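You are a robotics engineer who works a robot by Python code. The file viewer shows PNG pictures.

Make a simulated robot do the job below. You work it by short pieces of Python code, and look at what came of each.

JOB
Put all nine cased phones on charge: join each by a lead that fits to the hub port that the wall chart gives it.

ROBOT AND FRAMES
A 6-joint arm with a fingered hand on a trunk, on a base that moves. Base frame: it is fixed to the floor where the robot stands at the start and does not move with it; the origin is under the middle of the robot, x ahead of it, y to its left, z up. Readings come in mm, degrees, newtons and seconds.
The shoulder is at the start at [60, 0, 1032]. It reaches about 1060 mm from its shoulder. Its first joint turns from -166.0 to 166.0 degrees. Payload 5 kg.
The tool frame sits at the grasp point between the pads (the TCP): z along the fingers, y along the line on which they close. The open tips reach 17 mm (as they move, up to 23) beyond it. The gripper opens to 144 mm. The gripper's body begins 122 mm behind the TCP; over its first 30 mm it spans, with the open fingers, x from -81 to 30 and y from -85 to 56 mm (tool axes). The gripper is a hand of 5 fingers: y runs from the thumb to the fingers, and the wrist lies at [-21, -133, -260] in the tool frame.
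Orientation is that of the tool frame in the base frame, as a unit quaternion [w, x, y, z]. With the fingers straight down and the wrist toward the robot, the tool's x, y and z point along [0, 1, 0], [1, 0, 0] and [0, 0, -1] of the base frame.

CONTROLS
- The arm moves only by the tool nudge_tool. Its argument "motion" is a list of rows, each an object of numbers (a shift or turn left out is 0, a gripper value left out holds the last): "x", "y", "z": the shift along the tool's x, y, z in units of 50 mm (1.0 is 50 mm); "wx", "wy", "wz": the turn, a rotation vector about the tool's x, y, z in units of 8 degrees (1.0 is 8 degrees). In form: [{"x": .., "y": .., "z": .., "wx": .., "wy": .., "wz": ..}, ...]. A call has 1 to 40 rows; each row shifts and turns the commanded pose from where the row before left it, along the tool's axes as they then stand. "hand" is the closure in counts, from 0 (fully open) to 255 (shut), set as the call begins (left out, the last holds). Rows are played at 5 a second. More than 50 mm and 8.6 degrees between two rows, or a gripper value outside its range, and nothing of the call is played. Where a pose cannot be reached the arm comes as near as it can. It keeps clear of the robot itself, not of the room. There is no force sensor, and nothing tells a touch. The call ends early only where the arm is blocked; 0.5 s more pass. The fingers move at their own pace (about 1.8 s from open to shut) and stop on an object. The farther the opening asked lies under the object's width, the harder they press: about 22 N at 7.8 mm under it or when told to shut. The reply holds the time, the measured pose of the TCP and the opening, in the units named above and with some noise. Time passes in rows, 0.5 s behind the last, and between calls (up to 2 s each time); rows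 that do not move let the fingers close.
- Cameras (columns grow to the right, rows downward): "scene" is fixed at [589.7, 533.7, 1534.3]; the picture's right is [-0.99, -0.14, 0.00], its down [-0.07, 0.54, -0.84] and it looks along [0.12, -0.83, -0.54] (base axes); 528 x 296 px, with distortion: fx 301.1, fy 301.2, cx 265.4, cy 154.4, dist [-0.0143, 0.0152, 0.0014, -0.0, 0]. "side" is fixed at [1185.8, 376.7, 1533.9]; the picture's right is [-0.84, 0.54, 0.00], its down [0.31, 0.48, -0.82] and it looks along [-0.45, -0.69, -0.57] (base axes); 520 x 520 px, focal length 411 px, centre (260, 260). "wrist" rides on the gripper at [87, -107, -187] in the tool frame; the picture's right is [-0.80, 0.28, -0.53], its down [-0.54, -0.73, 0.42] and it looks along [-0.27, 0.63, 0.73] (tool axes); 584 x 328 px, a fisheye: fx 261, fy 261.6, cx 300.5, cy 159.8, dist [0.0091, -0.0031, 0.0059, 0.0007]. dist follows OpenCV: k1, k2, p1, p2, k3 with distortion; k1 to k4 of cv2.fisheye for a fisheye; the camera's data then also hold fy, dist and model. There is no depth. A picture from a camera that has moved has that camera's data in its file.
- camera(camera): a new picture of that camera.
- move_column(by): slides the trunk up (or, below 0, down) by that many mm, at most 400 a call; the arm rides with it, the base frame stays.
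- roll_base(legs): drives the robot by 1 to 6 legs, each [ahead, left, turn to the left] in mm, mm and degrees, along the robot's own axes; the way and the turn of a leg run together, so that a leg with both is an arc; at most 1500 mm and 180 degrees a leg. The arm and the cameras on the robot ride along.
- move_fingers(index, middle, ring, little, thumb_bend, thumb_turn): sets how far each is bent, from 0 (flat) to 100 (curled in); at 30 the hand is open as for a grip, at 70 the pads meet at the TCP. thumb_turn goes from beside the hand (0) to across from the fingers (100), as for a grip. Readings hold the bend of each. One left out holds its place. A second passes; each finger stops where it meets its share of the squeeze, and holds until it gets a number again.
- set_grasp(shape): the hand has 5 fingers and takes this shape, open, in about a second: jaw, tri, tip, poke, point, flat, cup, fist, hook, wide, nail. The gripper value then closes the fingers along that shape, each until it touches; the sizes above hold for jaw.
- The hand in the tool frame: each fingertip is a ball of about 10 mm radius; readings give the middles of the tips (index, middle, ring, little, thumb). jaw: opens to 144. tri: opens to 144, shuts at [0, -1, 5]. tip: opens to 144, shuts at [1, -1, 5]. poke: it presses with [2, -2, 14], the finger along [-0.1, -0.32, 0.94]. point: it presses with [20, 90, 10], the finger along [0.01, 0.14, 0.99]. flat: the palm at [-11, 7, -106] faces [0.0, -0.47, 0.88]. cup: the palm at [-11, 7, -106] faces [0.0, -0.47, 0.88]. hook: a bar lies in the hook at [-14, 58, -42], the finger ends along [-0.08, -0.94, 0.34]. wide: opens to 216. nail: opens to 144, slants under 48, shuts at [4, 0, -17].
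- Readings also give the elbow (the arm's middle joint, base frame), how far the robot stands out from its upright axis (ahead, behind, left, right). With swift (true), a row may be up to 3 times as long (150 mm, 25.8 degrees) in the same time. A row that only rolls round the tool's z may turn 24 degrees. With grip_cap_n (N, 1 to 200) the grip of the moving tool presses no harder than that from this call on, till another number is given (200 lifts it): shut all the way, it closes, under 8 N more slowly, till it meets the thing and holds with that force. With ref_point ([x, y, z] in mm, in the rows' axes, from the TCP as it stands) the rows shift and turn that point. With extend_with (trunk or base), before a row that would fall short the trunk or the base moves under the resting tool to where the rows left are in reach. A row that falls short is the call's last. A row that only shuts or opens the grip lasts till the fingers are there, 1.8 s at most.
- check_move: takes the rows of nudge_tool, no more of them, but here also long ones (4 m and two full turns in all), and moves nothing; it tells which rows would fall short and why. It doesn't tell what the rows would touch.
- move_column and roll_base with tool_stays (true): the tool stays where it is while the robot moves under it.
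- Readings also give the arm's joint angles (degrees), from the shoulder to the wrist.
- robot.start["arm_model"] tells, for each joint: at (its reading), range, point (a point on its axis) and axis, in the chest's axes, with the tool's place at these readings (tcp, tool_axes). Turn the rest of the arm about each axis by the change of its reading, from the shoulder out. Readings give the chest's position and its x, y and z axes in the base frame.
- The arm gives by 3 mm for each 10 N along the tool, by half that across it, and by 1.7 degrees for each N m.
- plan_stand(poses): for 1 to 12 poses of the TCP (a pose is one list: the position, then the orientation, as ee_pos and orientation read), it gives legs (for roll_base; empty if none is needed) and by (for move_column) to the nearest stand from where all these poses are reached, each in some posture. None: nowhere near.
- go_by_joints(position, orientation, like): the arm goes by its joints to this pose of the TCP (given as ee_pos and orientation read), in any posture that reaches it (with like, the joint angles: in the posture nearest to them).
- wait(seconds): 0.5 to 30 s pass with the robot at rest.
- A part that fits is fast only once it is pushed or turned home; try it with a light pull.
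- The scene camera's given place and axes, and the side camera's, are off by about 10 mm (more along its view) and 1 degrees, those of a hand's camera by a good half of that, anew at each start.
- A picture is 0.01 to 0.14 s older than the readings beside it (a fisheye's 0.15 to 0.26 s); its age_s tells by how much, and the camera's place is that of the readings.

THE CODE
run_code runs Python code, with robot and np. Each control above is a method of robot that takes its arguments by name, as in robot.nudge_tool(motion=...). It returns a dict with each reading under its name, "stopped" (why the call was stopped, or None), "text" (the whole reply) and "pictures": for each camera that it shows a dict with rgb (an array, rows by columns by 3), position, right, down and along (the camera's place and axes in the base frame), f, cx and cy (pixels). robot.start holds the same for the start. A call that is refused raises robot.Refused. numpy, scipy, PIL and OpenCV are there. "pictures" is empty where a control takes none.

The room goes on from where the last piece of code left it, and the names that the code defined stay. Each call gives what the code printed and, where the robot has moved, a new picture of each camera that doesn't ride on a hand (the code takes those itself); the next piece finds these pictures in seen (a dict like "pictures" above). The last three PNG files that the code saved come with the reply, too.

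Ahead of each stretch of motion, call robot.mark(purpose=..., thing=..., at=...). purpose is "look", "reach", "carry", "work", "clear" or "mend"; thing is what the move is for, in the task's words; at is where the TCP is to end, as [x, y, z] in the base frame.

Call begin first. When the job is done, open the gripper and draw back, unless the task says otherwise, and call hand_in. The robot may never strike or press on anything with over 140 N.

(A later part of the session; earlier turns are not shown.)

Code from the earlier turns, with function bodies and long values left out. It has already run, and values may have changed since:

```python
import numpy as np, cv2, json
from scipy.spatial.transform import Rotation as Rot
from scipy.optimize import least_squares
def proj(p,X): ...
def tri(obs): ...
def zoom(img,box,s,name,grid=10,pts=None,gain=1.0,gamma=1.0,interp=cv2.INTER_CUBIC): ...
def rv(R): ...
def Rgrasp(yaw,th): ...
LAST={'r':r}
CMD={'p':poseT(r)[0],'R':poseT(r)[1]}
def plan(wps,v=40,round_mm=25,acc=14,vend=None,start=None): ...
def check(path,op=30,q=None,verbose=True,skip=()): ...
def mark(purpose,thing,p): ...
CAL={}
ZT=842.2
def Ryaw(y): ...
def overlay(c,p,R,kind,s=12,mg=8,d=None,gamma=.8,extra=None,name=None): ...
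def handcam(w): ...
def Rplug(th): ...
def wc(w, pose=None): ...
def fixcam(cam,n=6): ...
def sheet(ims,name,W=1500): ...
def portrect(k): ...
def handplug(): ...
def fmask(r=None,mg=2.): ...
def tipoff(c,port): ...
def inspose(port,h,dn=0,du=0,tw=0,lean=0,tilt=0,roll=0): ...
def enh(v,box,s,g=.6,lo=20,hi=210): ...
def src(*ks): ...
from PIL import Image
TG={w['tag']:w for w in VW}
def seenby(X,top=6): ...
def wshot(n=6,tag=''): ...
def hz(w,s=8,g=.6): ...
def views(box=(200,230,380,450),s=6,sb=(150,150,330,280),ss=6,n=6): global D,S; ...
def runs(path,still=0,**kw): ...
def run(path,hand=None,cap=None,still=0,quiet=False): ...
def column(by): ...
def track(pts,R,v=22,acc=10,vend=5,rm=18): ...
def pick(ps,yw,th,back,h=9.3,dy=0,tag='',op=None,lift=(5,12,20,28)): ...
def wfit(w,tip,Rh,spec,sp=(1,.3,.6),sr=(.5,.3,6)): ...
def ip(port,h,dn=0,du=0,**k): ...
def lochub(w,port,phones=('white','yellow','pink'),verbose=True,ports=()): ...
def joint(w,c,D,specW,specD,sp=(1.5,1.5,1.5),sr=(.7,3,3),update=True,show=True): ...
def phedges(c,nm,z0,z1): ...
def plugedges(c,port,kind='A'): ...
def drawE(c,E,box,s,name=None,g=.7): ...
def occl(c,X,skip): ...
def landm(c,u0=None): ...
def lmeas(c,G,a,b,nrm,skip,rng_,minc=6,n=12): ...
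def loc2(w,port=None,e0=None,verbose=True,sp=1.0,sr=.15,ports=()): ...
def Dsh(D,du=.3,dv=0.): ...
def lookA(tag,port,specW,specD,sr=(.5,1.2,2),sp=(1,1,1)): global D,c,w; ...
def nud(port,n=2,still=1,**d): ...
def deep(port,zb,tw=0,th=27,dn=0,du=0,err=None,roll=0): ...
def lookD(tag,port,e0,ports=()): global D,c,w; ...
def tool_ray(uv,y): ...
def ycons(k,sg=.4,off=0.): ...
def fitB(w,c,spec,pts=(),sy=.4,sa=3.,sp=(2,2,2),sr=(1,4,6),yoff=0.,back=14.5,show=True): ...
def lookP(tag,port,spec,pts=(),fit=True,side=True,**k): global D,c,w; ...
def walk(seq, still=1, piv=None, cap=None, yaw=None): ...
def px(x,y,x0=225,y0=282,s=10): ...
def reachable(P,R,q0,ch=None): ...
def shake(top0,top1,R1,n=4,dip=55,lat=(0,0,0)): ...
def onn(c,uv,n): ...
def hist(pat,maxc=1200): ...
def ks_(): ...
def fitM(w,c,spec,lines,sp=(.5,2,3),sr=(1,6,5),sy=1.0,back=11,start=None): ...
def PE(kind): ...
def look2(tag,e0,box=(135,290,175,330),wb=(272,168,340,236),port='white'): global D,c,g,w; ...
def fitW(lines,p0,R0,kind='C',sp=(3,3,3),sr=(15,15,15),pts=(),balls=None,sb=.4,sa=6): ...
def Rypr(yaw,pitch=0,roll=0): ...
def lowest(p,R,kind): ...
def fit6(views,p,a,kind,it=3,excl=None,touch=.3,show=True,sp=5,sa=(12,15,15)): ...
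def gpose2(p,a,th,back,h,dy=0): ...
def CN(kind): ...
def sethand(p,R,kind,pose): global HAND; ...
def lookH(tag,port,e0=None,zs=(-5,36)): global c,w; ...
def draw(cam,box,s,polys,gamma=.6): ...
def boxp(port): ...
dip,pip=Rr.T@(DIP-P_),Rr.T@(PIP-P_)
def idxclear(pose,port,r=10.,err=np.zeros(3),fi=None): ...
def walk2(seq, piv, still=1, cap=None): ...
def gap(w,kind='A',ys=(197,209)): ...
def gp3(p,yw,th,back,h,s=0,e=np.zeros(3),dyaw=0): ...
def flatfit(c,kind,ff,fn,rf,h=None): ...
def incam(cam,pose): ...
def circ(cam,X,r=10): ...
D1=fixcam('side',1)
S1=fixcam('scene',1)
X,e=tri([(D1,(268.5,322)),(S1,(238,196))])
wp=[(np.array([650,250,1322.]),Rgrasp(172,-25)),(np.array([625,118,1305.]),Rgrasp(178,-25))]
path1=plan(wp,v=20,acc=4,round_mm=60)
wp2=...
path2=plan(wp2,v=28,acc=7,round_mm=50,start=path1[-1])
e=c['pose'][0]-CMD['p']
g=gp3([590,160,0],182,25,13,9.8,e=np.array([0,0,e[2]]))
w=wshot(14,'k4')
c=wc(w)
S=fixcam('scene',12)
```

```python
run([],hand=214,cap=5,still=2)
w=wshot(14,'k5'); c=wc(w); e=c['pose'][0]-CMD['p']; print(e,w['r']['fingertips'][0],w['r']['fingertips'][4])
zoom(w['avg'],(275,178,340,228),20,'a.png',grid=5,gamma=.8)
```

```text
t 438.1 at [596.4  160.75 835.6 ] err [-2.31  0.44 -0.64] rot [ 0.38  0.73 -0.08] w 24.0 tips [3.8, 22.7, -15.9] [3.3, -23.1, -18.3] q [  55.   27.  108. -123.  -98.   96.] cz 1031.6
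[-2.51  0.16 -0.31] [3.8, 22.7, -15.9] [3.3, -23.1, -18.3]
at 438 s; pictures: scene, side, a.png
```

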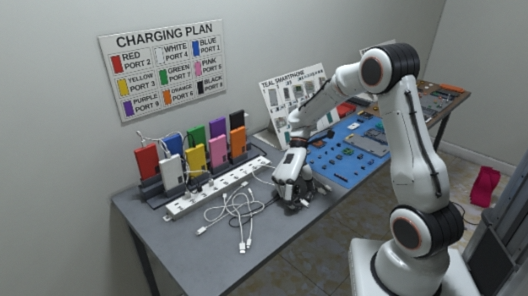

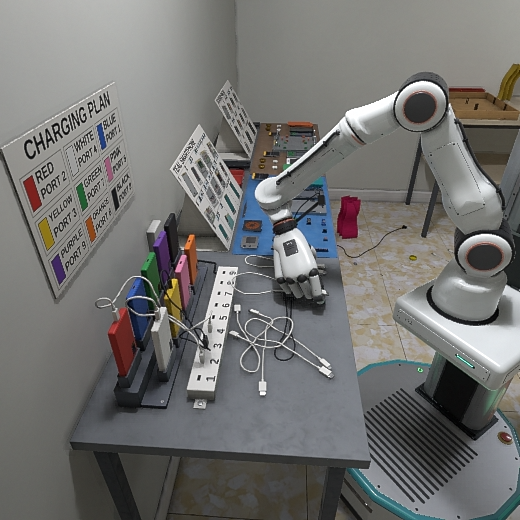

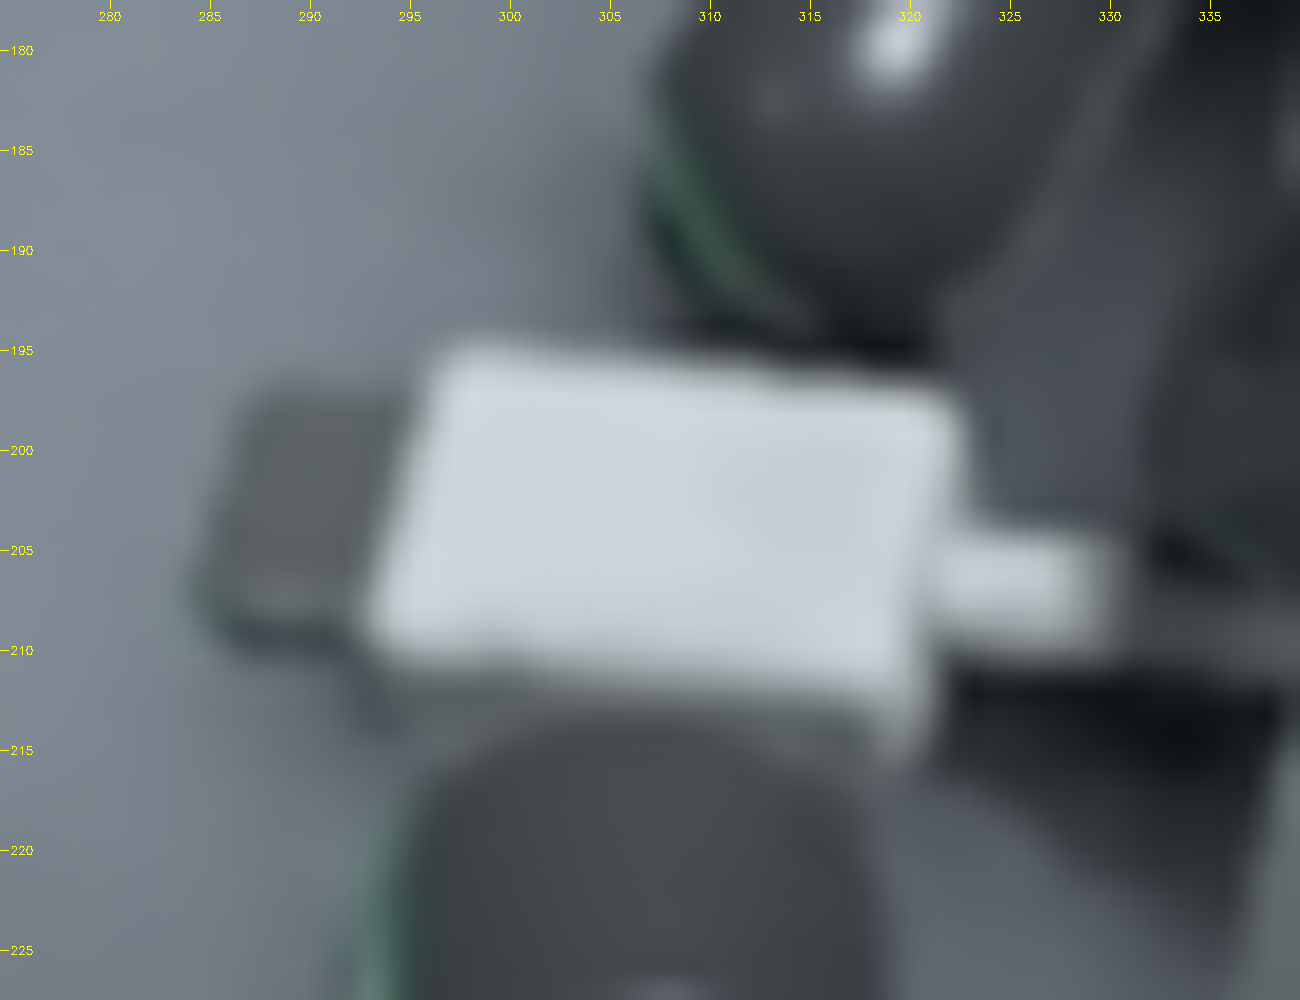

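```python
p0,y0=flatfit(c,'A',(296.3,194.3),(292.5,210.3),(322.5,197.3)); print(y0)
S=fixcam('scene',12)
pA,aA=fit6([c],p0,(y0,5,0),'A',excl=fmask())
P_,Rr=c['pose']; Rp=Rypr(*aA); print(Rr.T@(pA-Rp[:,0]*14.5-P_),np.degrees(rv(Rplug(20).T@Rr.T@Rp)))
sheet([overlay(c,pA,Rp,'A',s=14,mg=8),overlay(S,pA,Rp,'A',s=18,mg=8)],'a.png',1900)
```

```text
flat [586.3 157.1 846.1] W 16.6 L 23.8
-166.9036477142654
fit6 [587.6 157.7 845.4] h 3.2 ypr [-175.    18.     1.3] rms 7.6 low -1.8
[  1.47  -1.59 -14.8 ] [ 1.35 23.7   2.78]
at 438 s; pictures: a.png
```

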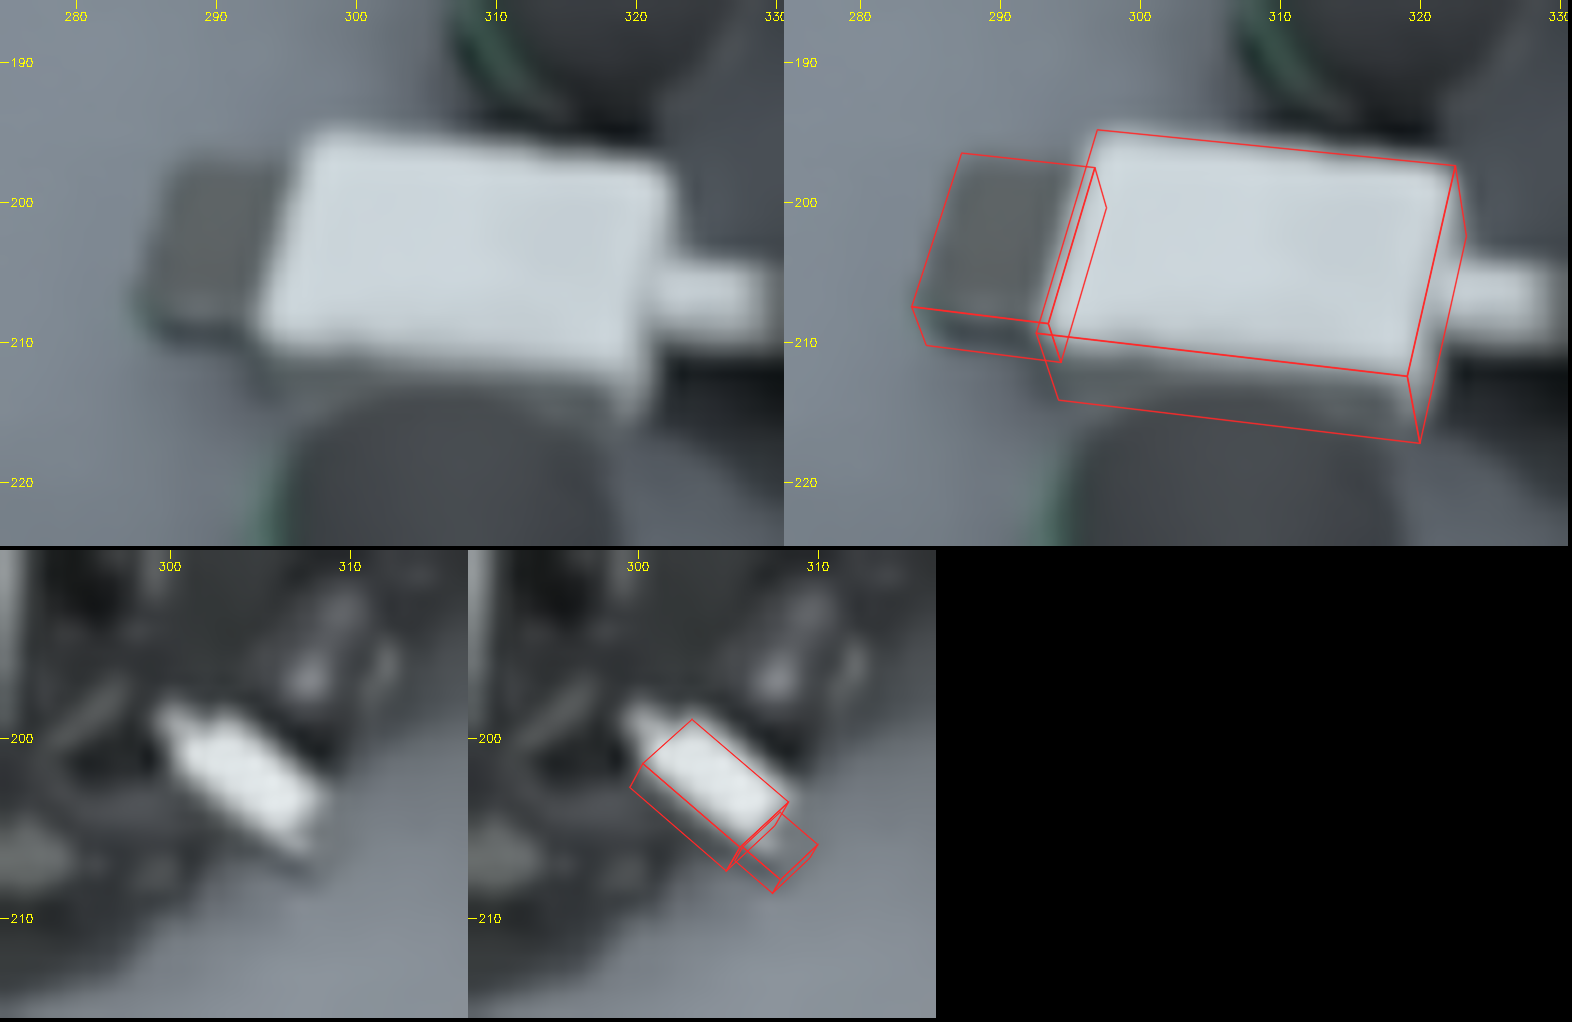

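```python
pA2,aA2=fit6([c],pA,aA,'A',excl=fmask(),touch=.05,show=False); Rp=Rypr(*aA2)
gc=pA2-Rp[:,0]*14; print(gc-[0,0,ZT])
g=gp3(gc,aA2[0],12,0,10.2,s=1.2,e=np.array([e[0],e[1],-.8])); print(g[0]-CMD['p'])
path=plan([g],v=16,acc=8); check(path,22)
mark('reach','hub plug of the lead for the pink phone',g[0])
run(path,quiet=True); run([],hand=255,cap=5,still=4)
w=wshot(14,'k6'); c=wc(w); print(c['pose'][0]-CMD['p']); sethand(pA2,Rp,'A',c['pose']); ph,Rh=handplug()
sheet([overlay(handcam(w),ph,Rh,'A',s=16,mg=8)],'a.png',1900)
```

```text
fit6 [587.7 156.6 847.2] h 5.0 ypr [-174.8   17.5    2.1] rms 7.6 low -0.0
[600.98 157.84   9.25]
[ 4.26 -1.46 -0.33]
rows 6 ikerr 0.0 qend [  56.   19.  116. -124.  -88.   79.] qmin [  55.   19.  109. -124.  -96.   79.] qmax [  56.   26.  116. -123.  -88.   93.] dq [0. 2. 2. 0. 2. 3.]
  clear {'table': (-1.4, 0, 0)}
t 441.5 at [601.73 159.03 834.  ] err [-1.24  0.19 -1.91] rot [-0.09  0.64  0.29] w 11.4 tips [5.3, 14.8, -15.7] [3.0, -18.4, -17.7] q [  56.   20.  116. -124.  -88.   80.] cz 1031.6
[-1.81  0.39 -1.66]
tip [23.96 -1.24 -5.16] rot [ 2.2 10.2 -0.4] pinch [  4.1  -1.3 -16.7]
at 441 s; pictures: scene, side, a.png
```

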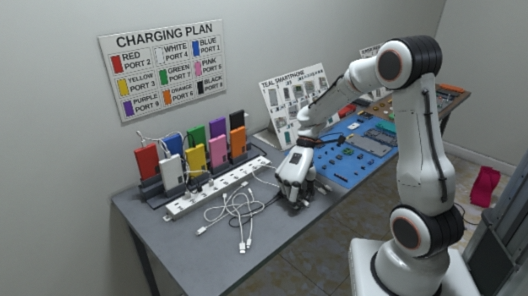

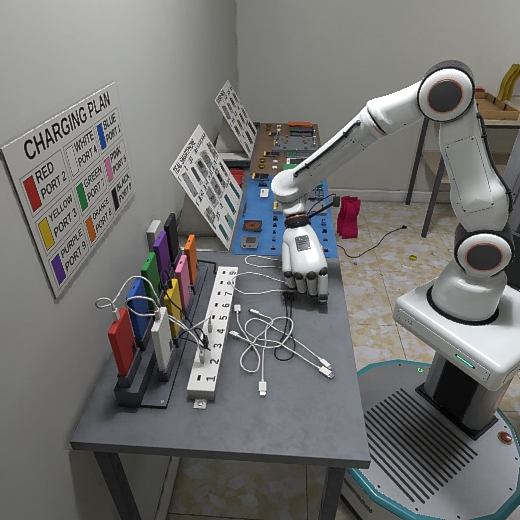

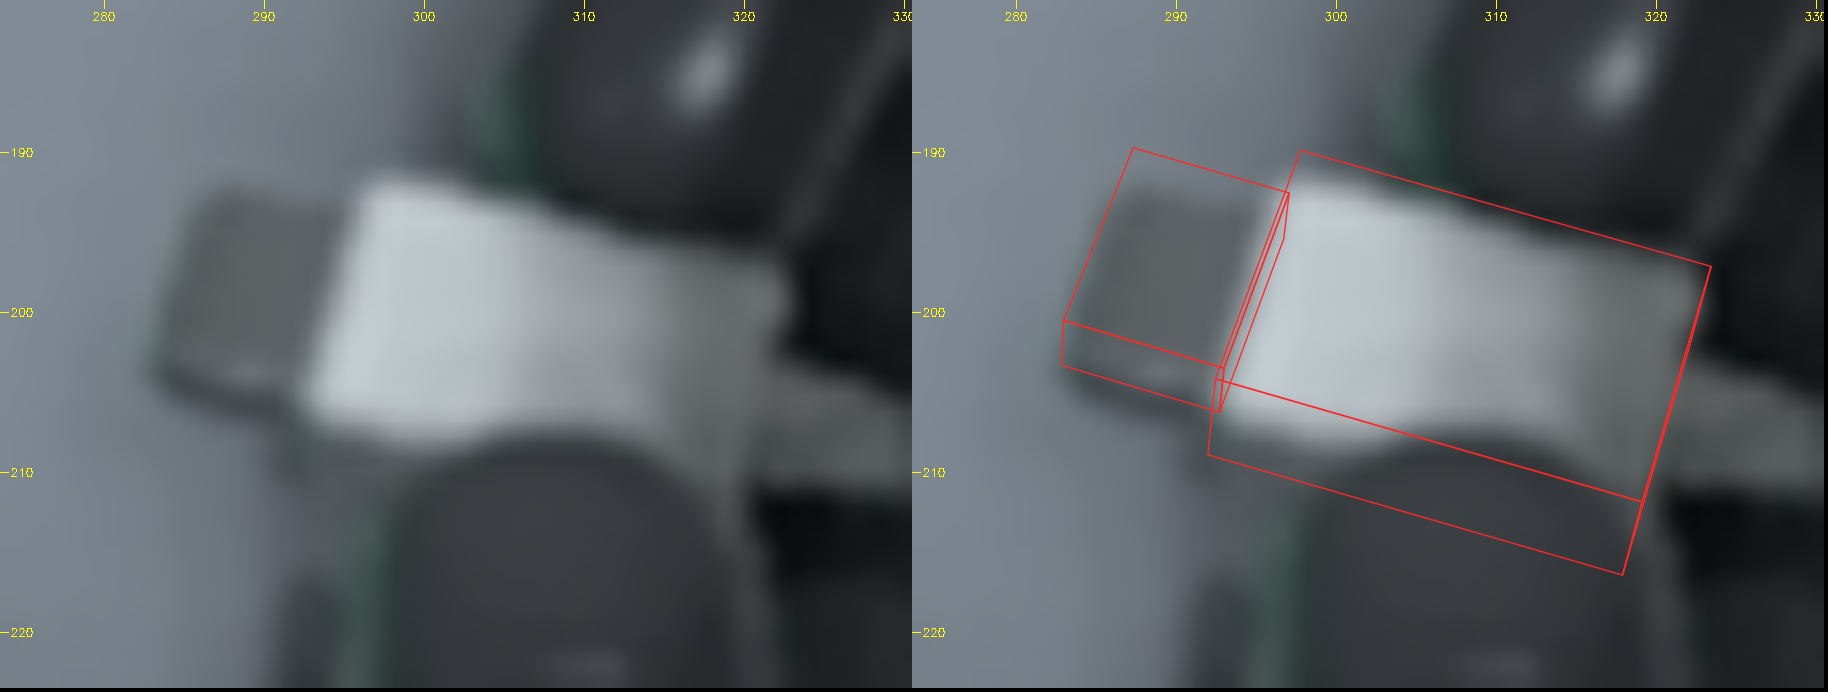

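```python
pA3,aA3=fit6([c],pA2,aA2+[4,0,0],'A',excl=fmask(),touch=.05,show=True); sethand(pA3,Rypr(*aA3),'A',c['pose'])
ft=np.array(LAST['r']['fingertips']); ftc=ft.copy(); print(dip,pip,ft[0])
for h in(2,-2,-5,-9):
    print(h,[ (tw,idxclear(inspose('h5',h,tw=tw),'h4',fi=(4,14,-16))) for tw in(-4,0,4,8)])
for th in(24,35,45,55):
    print('th',th,[(tw,idxclear(deep('h5',14,tw=tw,th=th,err=np.zeros(3)),'h4',fi=(4,14,-16))) for tw in(-4,0,4,8)])
print(np.degrees(rv(inspose('h5',2)[1]@Rgrasp(180,-60).T)))
```

```text
fit6 [587.6 155.  846.9] h 4.7 ypr [-171.8   20.4   -1. ] rms 23.4 low -0.7
tip [23.9  -3.33 -4.36] rot [-1.6 13.   2.8] pinch [  4.6  -2.3 -16.9]
[  1.48  43.35 -26.28] [ -1.23  63.49 -51.06] [  5.3  14.8 -15.7]
2 [(-4, (np.float64(-0.7), np.float64(-8.0))), (0, (np.float64(-0.6), np.float64(-6.6))), (4, (np.float64(-0.6), np.float64(-4.3))), (8, (np.float64(0.0), np.float64(-1.6)))]
-2 [(-4, (np.float64(-4.4), np.float64(-11.2))), (0, (np.float64(-4.4), np.float64(-8.1))), (4, (np.float64(-4.2), np.float64(-5.1))), (8, (np.float64(-3.3), np.float64(-2.2)))]
-5 [(-4, (np.float64(-7.1), np.float64(-11.3))), (0, (np.float64(-7.1), np.float64(-8.2))), (4, (np.float64(-6.8), np.float64(-5.1))), (8, (np.float64(-5.1), np.float64(-2.2)))]
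-9 [(-4, (np.float64(-10.0), np.float64(-11.3))), (0, (np.float64(-10.0), np.float64(-8.2))), (4, (np.float64(-8.5), np.float64(-5.1))), (8, (np.float64(-5.9), np.float64(-2.2)))]
th 24 [(-4, (np.float64(-10.0), np.float64(-7.7))), (0, (np.float64(-7.9), np.float64(-4.8))), (4, (np.float64(-5.4), np.float64(-1.8))), (8, (np.float64(-3.1), np.float64(1.1)))]
th 35 [(-4, (np.float64(-10.0), np.float64(-9.0))), (0, (np.float64(-9.1), np.float64(-6.1))), (4, (np.float64(-6.5), np.float64(-3.2))), (8, (np.float64(-4.0), np.float64(-0.1)))]
th 45 [(-4, (np.float64(-10.0), np.float64(-10.0))), (0, (np.float64(-10.0), np.float64(-7.5))), (4, (np.float64(-7.6), np.float64(-4.6))), (8, (np.float64(-5.0), np.float64(-1.6)))]
th 55 [(-4, (np.float64(-10.0), np.float64(-11.6))), (0, (np.float64(-10.0), np.float64(-8.9))), (4, (np.float64(-8.9), np.float64(-6.2))), (8, (np.float64(-6.3), np.float64(-3.2)))]
[ 2.62  2.98 -2.17]
at 441 s; pictures: a.png
```

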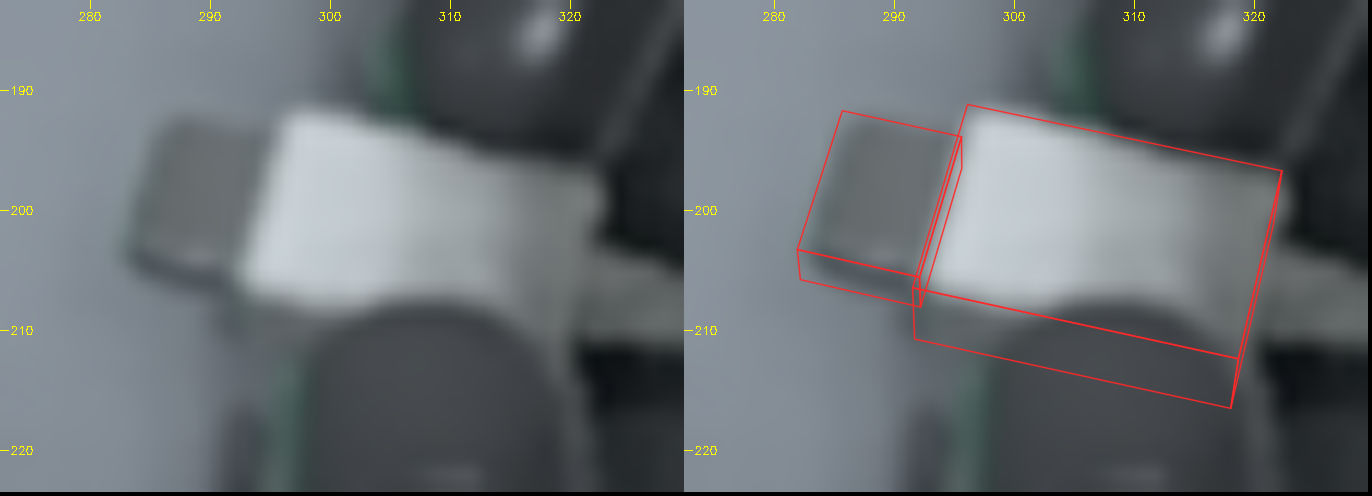

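```python
for dn in(-3,-4.5,-6,-8):
    for th in(22,27):
        print('dn',dn,'th',th,[(tw,[tuple(map(float,idxclear(deep('h5',zb,tw=0,th=th,dn=dn,err=np.zeros(3)) if tw==0 else (lambda q:(CAL['X']['h5']+Ryaw(tw)@(q[0]-CAL['X']['h5']),Ryaw(tw)@q[1]))(deep('h5',zb,th=th,dn=dn,err=np.zeros(3))),'h4',fi=(4,14,-16)))) for zb in(24,15)]) for tw in(0,4,7)])
```

```text
dn -3 th 22 [(0, [(-2.7, -1.6), (-5.0, -1.6)]), (4, [(-0.8, 1.3), (-2.5, 1.3)]), (7, [(0.7, 3.5), (-0.6, 3.5)])]
dn -3 th 27 [(0, [(-2.6, -2.2), (-5.4, -2.2)]), (4, [(-0.8, 0.8), (-2.9, 0.8)]), (7, [(0.7, 3.0), (-1.0, 3.0)])]
dn -4.5 th 22 [(0, [(-1.7, -0.2), (-3.6, -0.2)]), (4, [(0.4, 2.8), (-1.1, 2.8)]), (7, [(1.9, 4.9), (0.8, 4.9)])]
dn -4.5 th 27 [(0, [(-1.7, -0.7), (-4.0, -0.7)]), (4, [(0.3, 2.2), (-1.5, 2.2)]), (7, [(1.8, 4.4), (0.4, 4.4)])]
dn -6 th 22 [(0, [(-0.5, 1.2), (-2.2, 1.2)]), (4, [(1.6, 4.2), (0.4, 4.2)]), (7, [(3.2, 6.4), (2.3, 6.4)])]
dn -6 th 27 [(0, [(-0.6, 0.7), (-2.6, 0.7)]), (4, [(1.5, 3.7), (-0.0, 3.7)]), (7, [(3.0, 5.9), (1.9, 5.9)])]
dn -8 th 22 [(0, [(1.0, 3.1), (-0.2, 3.1)]), (4, [(3.2, 6.1), (2.3, 6.1)]), (7, [(5.0, 8.3), (4.2, 8.3)])]
dn -8 th 27 [(0, [(0.9, 2.6), (-0.6, 2.6)]), (4, [(3.1, 5.6), (1.9, 5.6)]), (7, [(4.8, 7.8), (3.8, 7.8)])]
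at 441 s; pictures: none, as the robot has not moved
```

```python
e=c['pose'][0]-CMD['p']; Rp=Rypr(-173,18,0); gc=(pA2+pA3)/2-Rp[:,0]*14.5+Rp[:,2]*5.8
g=gp3(gc,-175.5,7,0,gc[2]-ZT,s=1.2,e=e); print(g[0]-CMD['p'])
run([],hand=222,still=1,quiet=True); run(plan([g],v=10,acc=6),quiet=True); run([],hand=255,cap=6,still=3)
w=wshot(14,'k7'); c=wc(w); print(c['pose'][0]-CMD['p'])
pA4,aA4=fit6([c],pA3,aA3,'A',excl=fmask(),touch=.05,show=True); sethand(pA4,Rypr(*aA4),'A',c['pose'])
```

```text
[-0.63 -0.69  5.53]
t 445.4 at [599.87 159.5  840.3 ] err [-2.48  1.35 -1.14] rot [0.17 0.48 0.26] w 9.2 tips [4.9, 15.7, -16.2] [2.6, -18.1, -18.0] q [  58.   16.  120. -124.  -84.   74.] cz 1031.6
[-2.03  1.   -1.35]
fit6 [589.6 151.1 856.2] h 14.0 ypr [-154.8  -18.9  -24.6] rms 7.2 low -0.0
tip [ 21.63 -10.02 -16.38] rot [-22.4 -35.1  13.6] pinch [  0.4  -2.5 -11.6]
at 445 s; pictures: scene, side, a.png
```

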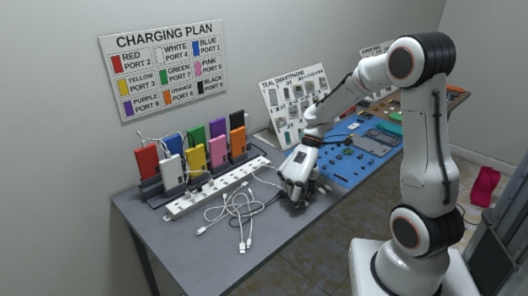

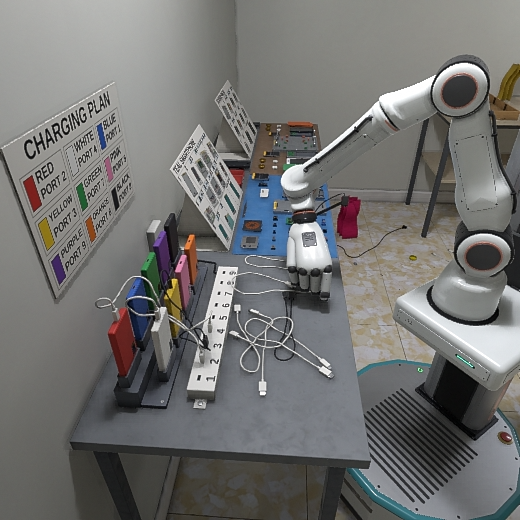

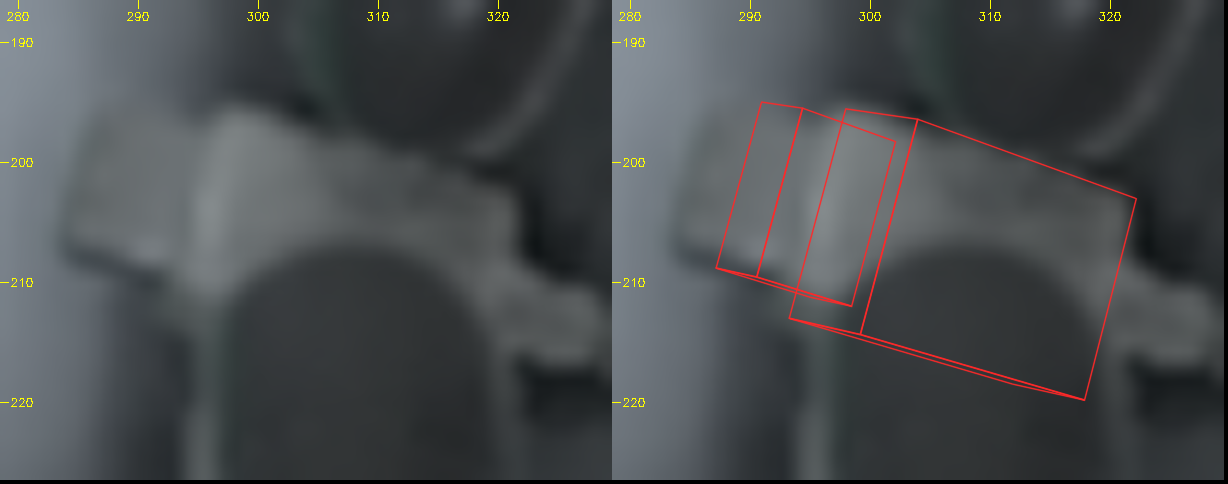

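```python
P_,Rr=c['pose']; ft=np.array(w['r']['fingertips']); pe=PE('A')
def fitT(c,lines,p0,R0,kind,balls,sp=(3,3,3),sr=(8,10,10),touch=.3,sb=.8,sa=3):
    un=lambda v:(p0+v[:3],R0@Rot.from_rotvec(np.radians(v[3:])).as_matrix())
    def res(v):
        p,R=un(v); r=[]
        for cam,a,b,uv,sg in lines:
            A,B=proj(cam,p+np.array([a,b],float)@R.T); t=(B-A)/np.hypot(*(B-A)); d=np.array(uv)-A; r.append((t[0]*d[1]-t[1]*d[0])/sg)
        if balls is not None:
            m=(balls[0]+balls[1])/2; d=balls[0]-balls[1]; d=d/np.linalg.norm(d); r+=[(m-p)@R[:,1]/sb,np.degrees(d@R[:,0])/sa]
        if touch: r.append(lowest(p,R,kind)/touch)
        return np.r_[r,v[:3]/sp,v[3:]/sr]
    so=least_squares(res,np.zeros(6)+1e-3); p,R=un(so.x)
    print('v',so.x.round(1),'sd',np.sqrt(np.diag(np.linalg.inv(so.jac.T@so.jac))).round(1),'res',so.fun[:-6].round(1)); return p,R
L=[(c,*pe['far'],(298,195),.4),(c,*pe['far'],(320,201.6),.4),(c,*pe['fr'],(321.8,205),.4),(c,*pe['mfar'],(290,194.6),.5),(c,*pe['mnear'],(288,209.3),.6),(c,(9,-6,1),(9,6,1),(285.4,198),.4),(c,(9,-6,1),(9,6,1),(283.3,206),.4),(c,*pe['ax'],(326,213.3),.5)]
Rf=Rypr(-173,14,0)
L=[(cam,np.array(a)*[1,1,1],np.array(b),uv,sg) for cam,a,b,uv,sg in L]
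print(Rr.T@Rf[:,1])
pA4,RA4=fitT(c,L,pA3,Rf,'A',ft[[0,4]]@Rr.T+P_); sethand(pA4,RA4,'A',c['pose'])
sheet([overlay(c,pA4,RA4,'A',s=16,mg=8,gamma=.6)],'a.png',1900)
hist('def lookP|ip\(.h4.,8|h4hover',maxc=1200)
```

```text
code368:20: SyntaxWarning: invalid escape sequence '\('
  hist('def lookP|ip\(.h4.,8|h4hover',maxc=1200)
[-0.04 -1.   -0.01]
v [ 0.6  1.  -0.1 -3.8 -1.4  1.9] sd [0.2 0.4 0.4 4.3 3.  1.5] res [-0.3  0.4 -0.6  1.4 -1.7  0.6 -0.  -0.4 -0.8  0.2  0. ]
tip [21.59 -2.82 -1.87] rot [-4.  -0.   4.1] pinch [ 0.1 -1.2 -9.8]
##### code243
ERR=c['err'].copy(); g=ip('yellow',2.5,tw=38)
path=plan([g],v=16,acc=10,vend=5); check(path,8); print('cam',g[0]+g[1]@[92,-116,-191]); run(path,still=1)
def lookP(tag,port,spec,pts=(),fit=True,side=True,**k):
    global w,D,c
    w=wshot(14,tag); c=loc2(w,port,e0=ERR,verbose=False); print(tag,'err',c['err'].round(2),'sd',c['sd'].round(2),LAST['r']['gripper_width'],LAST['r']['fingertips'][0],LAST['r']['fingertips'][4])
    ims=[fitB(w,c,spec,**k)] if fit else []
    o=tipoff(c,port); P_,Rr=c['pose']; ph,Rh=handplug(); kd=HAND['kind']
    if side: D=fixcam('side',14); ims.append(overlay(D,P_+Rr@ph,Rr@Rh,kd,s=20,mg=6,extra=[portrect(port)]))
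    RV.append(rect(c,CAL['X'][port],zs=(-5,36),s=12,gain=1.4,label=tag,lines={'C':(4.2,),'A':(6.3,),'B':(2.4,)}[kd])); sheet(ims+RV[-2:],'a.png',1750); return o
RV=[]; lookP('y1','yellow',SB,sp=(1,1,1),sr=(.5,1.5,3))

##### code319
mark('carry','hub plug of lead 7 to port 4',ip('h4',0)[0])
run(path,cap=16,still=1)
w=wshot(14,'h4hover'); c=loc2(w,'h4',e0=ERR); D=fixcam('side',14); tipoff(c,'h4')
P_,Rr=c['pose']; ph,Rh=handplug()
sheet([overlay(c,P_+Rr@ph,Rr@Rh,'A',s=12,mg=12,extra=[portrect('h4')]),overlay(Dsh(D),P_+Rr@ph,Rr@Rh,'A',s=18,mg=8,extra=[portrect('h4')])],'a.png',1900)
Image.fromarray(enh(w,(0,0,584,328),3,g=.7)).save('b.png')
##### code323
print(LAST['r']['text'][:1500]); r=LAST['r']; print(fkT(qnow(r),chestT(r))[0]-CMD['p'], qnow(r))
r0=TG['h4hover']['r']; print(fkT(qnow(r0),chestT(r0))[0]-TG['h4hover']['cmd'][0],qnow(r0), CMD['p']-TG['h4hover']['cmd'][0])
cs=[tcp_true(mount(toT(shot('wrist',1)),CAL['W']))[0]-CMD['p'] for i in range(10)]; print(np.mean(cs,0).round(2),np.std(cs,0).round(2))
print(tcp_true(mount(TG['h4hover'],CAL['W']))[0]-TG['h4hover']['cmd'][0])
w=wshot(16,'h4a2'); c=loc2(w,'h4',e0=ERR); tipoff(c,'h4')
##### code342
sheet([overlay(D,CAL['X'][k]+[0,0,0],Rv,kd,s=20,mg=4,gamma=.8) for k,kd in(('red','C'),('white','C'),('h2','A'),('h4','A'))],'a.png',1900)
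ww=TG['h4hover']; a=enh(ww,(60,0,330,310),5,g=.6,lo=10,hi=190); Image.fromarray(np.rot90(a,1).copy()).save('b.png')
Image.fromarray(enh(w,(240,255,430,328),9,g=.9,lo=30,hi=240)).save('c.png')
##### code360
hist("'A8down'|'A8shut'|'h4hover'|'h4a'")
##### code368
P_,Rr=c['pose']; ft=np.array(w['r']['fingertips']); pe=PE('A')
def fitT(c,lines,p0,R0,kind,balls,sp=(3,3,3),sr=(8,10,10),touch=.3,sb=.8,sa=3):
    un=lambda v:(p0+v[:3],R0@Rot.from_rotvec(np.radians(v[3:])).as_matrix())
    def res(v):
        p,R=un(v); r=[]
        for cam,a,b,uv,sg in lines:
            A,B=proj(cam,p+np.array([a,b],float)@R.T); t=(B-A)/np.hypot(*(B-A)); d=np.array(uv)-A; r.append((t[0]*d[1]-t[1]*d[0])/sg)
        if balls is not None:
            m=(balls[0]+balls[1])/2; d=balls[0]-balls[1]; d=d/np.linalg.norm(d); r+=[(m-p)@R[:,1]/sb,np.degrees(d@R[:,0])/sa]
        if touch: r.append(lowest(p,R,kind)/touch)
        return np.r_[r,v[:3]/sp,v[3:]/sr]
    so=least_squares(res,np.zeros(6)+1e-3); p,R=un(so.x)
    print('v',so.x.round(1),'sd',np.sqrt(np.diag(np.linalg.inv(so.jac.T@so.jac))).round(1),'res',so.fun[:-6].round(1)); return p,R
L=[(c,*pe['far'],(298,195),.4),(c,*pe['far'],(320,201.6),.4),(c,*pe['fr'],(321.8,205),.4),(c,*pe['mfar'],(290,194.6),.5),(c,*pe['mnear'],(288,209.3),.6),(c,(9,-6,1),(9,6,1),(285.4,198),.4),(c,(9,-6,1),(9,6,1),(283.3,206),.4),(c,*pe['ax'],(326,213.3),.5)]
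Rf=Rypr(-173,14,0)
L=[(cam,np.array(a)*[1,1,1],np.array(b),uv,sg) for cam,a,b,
at 445 s; pictures: a.png
```

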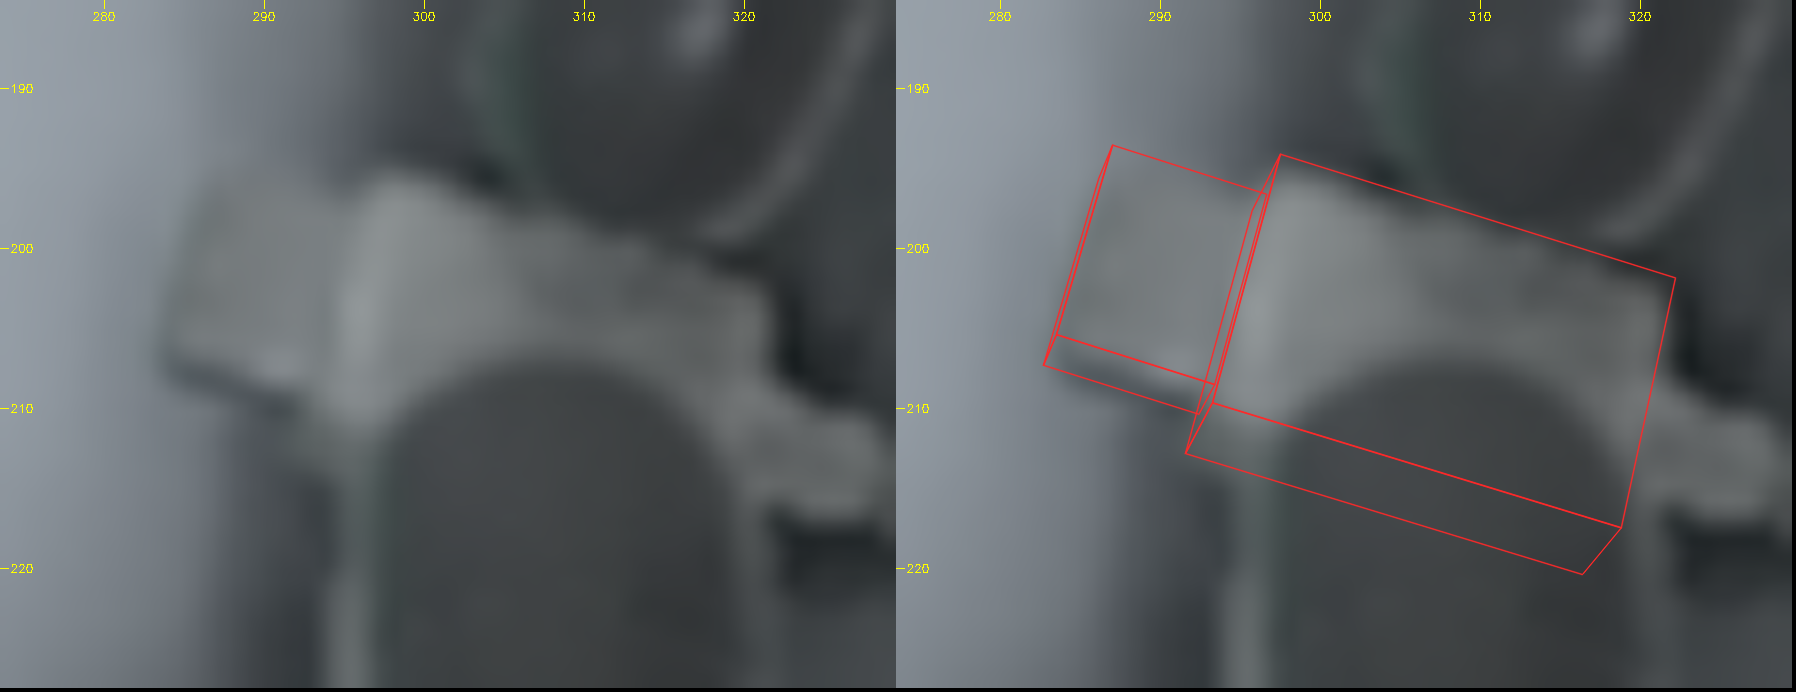

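```python
e=c['pose'][0]-CMD['p']; gc=(pA2+pA3)/2-Rp[:,0]*14.5+Rp[:,2]*3.4
g=gp3(gc,-175.5,10,0,gc[2]-ZT,s=1.2,e=e); print(g[0]-CMD['p'])
run([],hand=222,still=1,quiet=True); run(plan([g],v=10,acc=6),quiet=True); run([],hand=255,cap=6,still=3)
w=wshot(14,'k8'); c=wc(w); print(c['pose'][0]-CMD['p']); sethand((pA2+pA3)/2,Rypr(-173,17,0),'A',c['pose']); ph,Rh=handplug()
sheet([overlay(handcam(w),ph,Rh,'A',s=16,mg=8,gamma=.6)],'a.png',1900)
```

```text
[ 0.06 -0.59 -2.63]
t 449.3 at [601.94 157.94 837.1 ] err [-0.46  0.37 -1.71] rot [-0.1   0.38  0.07] w 11.1 tips [4.6, 14.6, -16.2] [3.4, -17.9, -17.8] q [  57.   18.  118. -124.  -86.   77.] cz 1031.6
[-1.29  0.4  -1.6 ]
tip [23.15 -1.43 -3.11] rot [-0.5  7.3  2.3] pinch [  2.7  -0.5 -13.7]
at 449 s; pictures: scene, side, a.png
```

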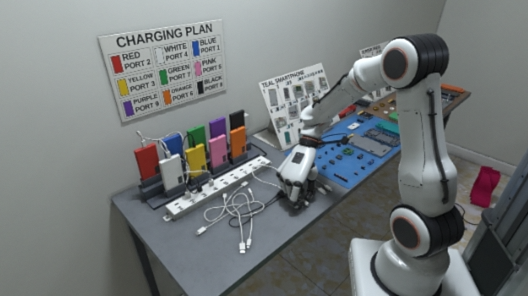

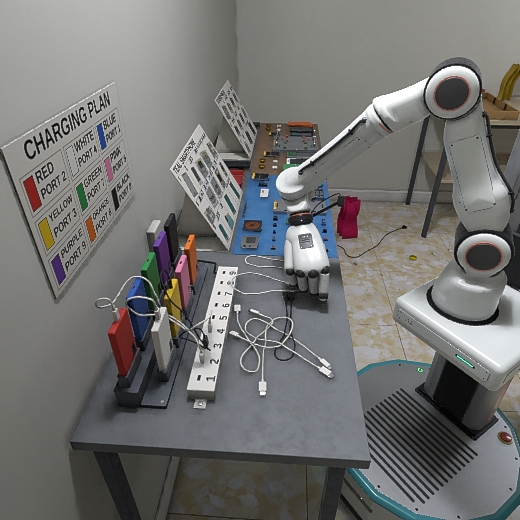

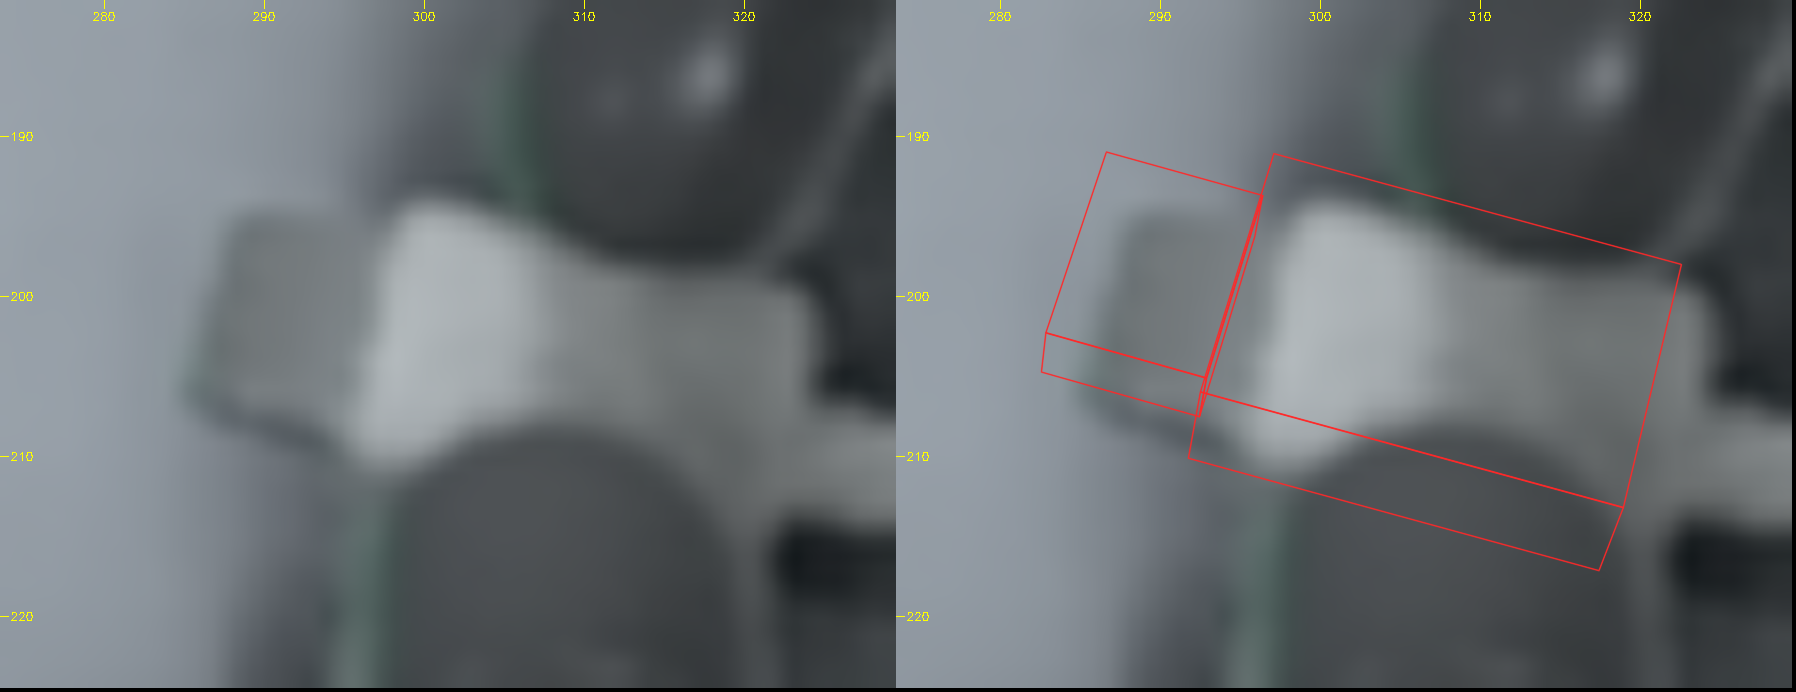

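```python
P_,Rr=c['pose']; ft=np.array(w['r']['fingertips'])
L=[(c,*pe['far'],(301,193.8),.4),(c,*pe['far'],(322.5,198.8),.4),(c,*pe['fr'],(324.8,203),.4),(c,*pe['mfar'],(291,194.6),.5),(c,*pe['mnear'],(290,209),.6),(c,(9,-6,1),(9,6,1),(287.3,197),.4),(c,(9,-6,1),(9,6,1),(285.3,205),.4),(c,*pe['ax'],(327,210.8),.5)]
pA4,RA4=fitT(c,L,pA3,Rypr(-173,16,0),'A',ft[[0,4]]@Rr.T+P_); sethand(pA4,RA4,'A',c['pose'])
ERR=np.array([-2.3,.3,-2.]); g=ip('h5',12,tw=3)
p0=CMD['p']; wp=[(p0+[0,0,25],CMD['R']),(np.array([660,200,950.]),Rgrasp(188,-20)),(np.array([770,270,975.]),Rgrasp(190,-50)),ip('h5',45,dn=-12,tw=5),g]
path=plan(wp,v=30,acc=7,vend=4,round_mm=30); check(path,10); print([tuple(map(float,idxclear(ip('h5',h,tw=3),'h4',err=ERR,fi=ft[0]))) for h in(12,2,-4)])
```

```text
v [ 2.6 -0.3  0.9 -6.4  2.   1.2] sd [0.2 0.4 0.6 5.4 3.4 1.7] res [ 0.8  1.4 -1.3 -0.1 -1.8  1.   0.2 -1.5 -0.6 -0.1  0.2]
tip [20.76 -2.97 -4.12] rot [-6.9  8.2  3.9] pinch [  0.6  -1.6 -15. ]
rows 21 ikerr 0.0 qend [ 39.  18. 129. -41. -54. -26.] qmin [  39.   -4.  118. -124.  -89.  -26.] qmax [ 57.  18. 131. -41. -53.  78.] dq [ 3.  4.  1. 11.  4. 10.]
  clear {'table': (8.2, 0, 0), 'hub': (17.5, 14, 20), 'front': (55.2, 0, 20), 'rack': (48.9, 0, 20), 'plate': (53.2, 0, 20)}
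[(5.6, -0.4), (-3.8, -5.5), (-8.2, -5.5)]
at 449 s; pictures: none, as the robot has not moved
```

```python
pA4,RA4=fitT(c,L,pA3,Rypr(-173,16,0),'A',ft[[0,4]]@Rr.T+P_,sr=(3,10,10)); sethand(pA4,RA4,'A',c['pose'])
g=ip('h5',12,tw=5)
wp=[(p0+[0,0,25],CMD['R']),(np.array([660,200,950.]),Rgrasp(188,-20)),(np.array([770,270,975.]),Rgrasp(190,-50)),ip('h5',45,dn=-12,tw=6),g]
path=plan(wp,v=30,acc=7,vend=4,round_mm=30)
mark('carry','hub plug of the lead for the pink phone to port 5',ip('h5',0)[0])
run(path,cap=12,still=1)
w=wshot(14,'h5hover'); c=loc2(w,'h5',e0=ERR); D=fixcam('side',14); tipoff(c,'h5')
P_,Rr=c['pose']; ph,Rh=handplug()
sheet([overlay(c,P_+Rr@ph,Rr@Rh,'A',s=12,mg=12,extra=[portrect('h5')]),overlay(Dsh(D),P_+Rr@ph,Rr@Rh,'A',s=18,mg=8,extra=[portrect('h5')])],'a.png',1900)
Image.fromarray(enh(w,(0,0,584,328),2,g=.7)).save('b.png')
```

```text
v [ 2.7 -0.2  0.7 -2.5  2.7  0.8] sd [0.2 0.4 0.5 2.7 2.9 1.6] res [ 0.9  1.4 -1.4  0.2 -2.   1.2  0.1 -1.5 -0.3  0.1  0.3]
tip [20.59 -2.75 -3.8 ] rot [-3.   9.   3.2] pinch [  0.5  -1.6 -15. ]
t 454.0 at [879.1  298.17 898.1 ] err [-1.37  1.42 -4.19] rot [0.25 0.69 0.41] w 9.6 tips [5.1, 13.1, -16.5] [4.7, -17.1, -18.7] q [ 42.  20. 126. -52. -58. -18.] cz 1031.6
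loc-cmd [-3.14  1.32 -1.96] [0.16 0.41 0.37] read-cmd [-1.98  1.65 -3.88] sd [0.42 0.36 0.17] {'greenT': -0.1, 'pinkR0': -0.3, 'pinkT': 0.6, 'h3bF': 0.4, 'h3bN': -0.2, 'h4bF': -0.9, 'h4bN': 0.3, 'hub180': -0.3, 'hub260': 0.1, 'hub340': -0.1, 'hub420': 0.1} {}
tip-socket [-0.95  0.98 12.13] lat 1.33 along -0.3 plug rot [0.2 0.4 5.4]
at 454 s; pictures: scene, side, a.png, b.png
```

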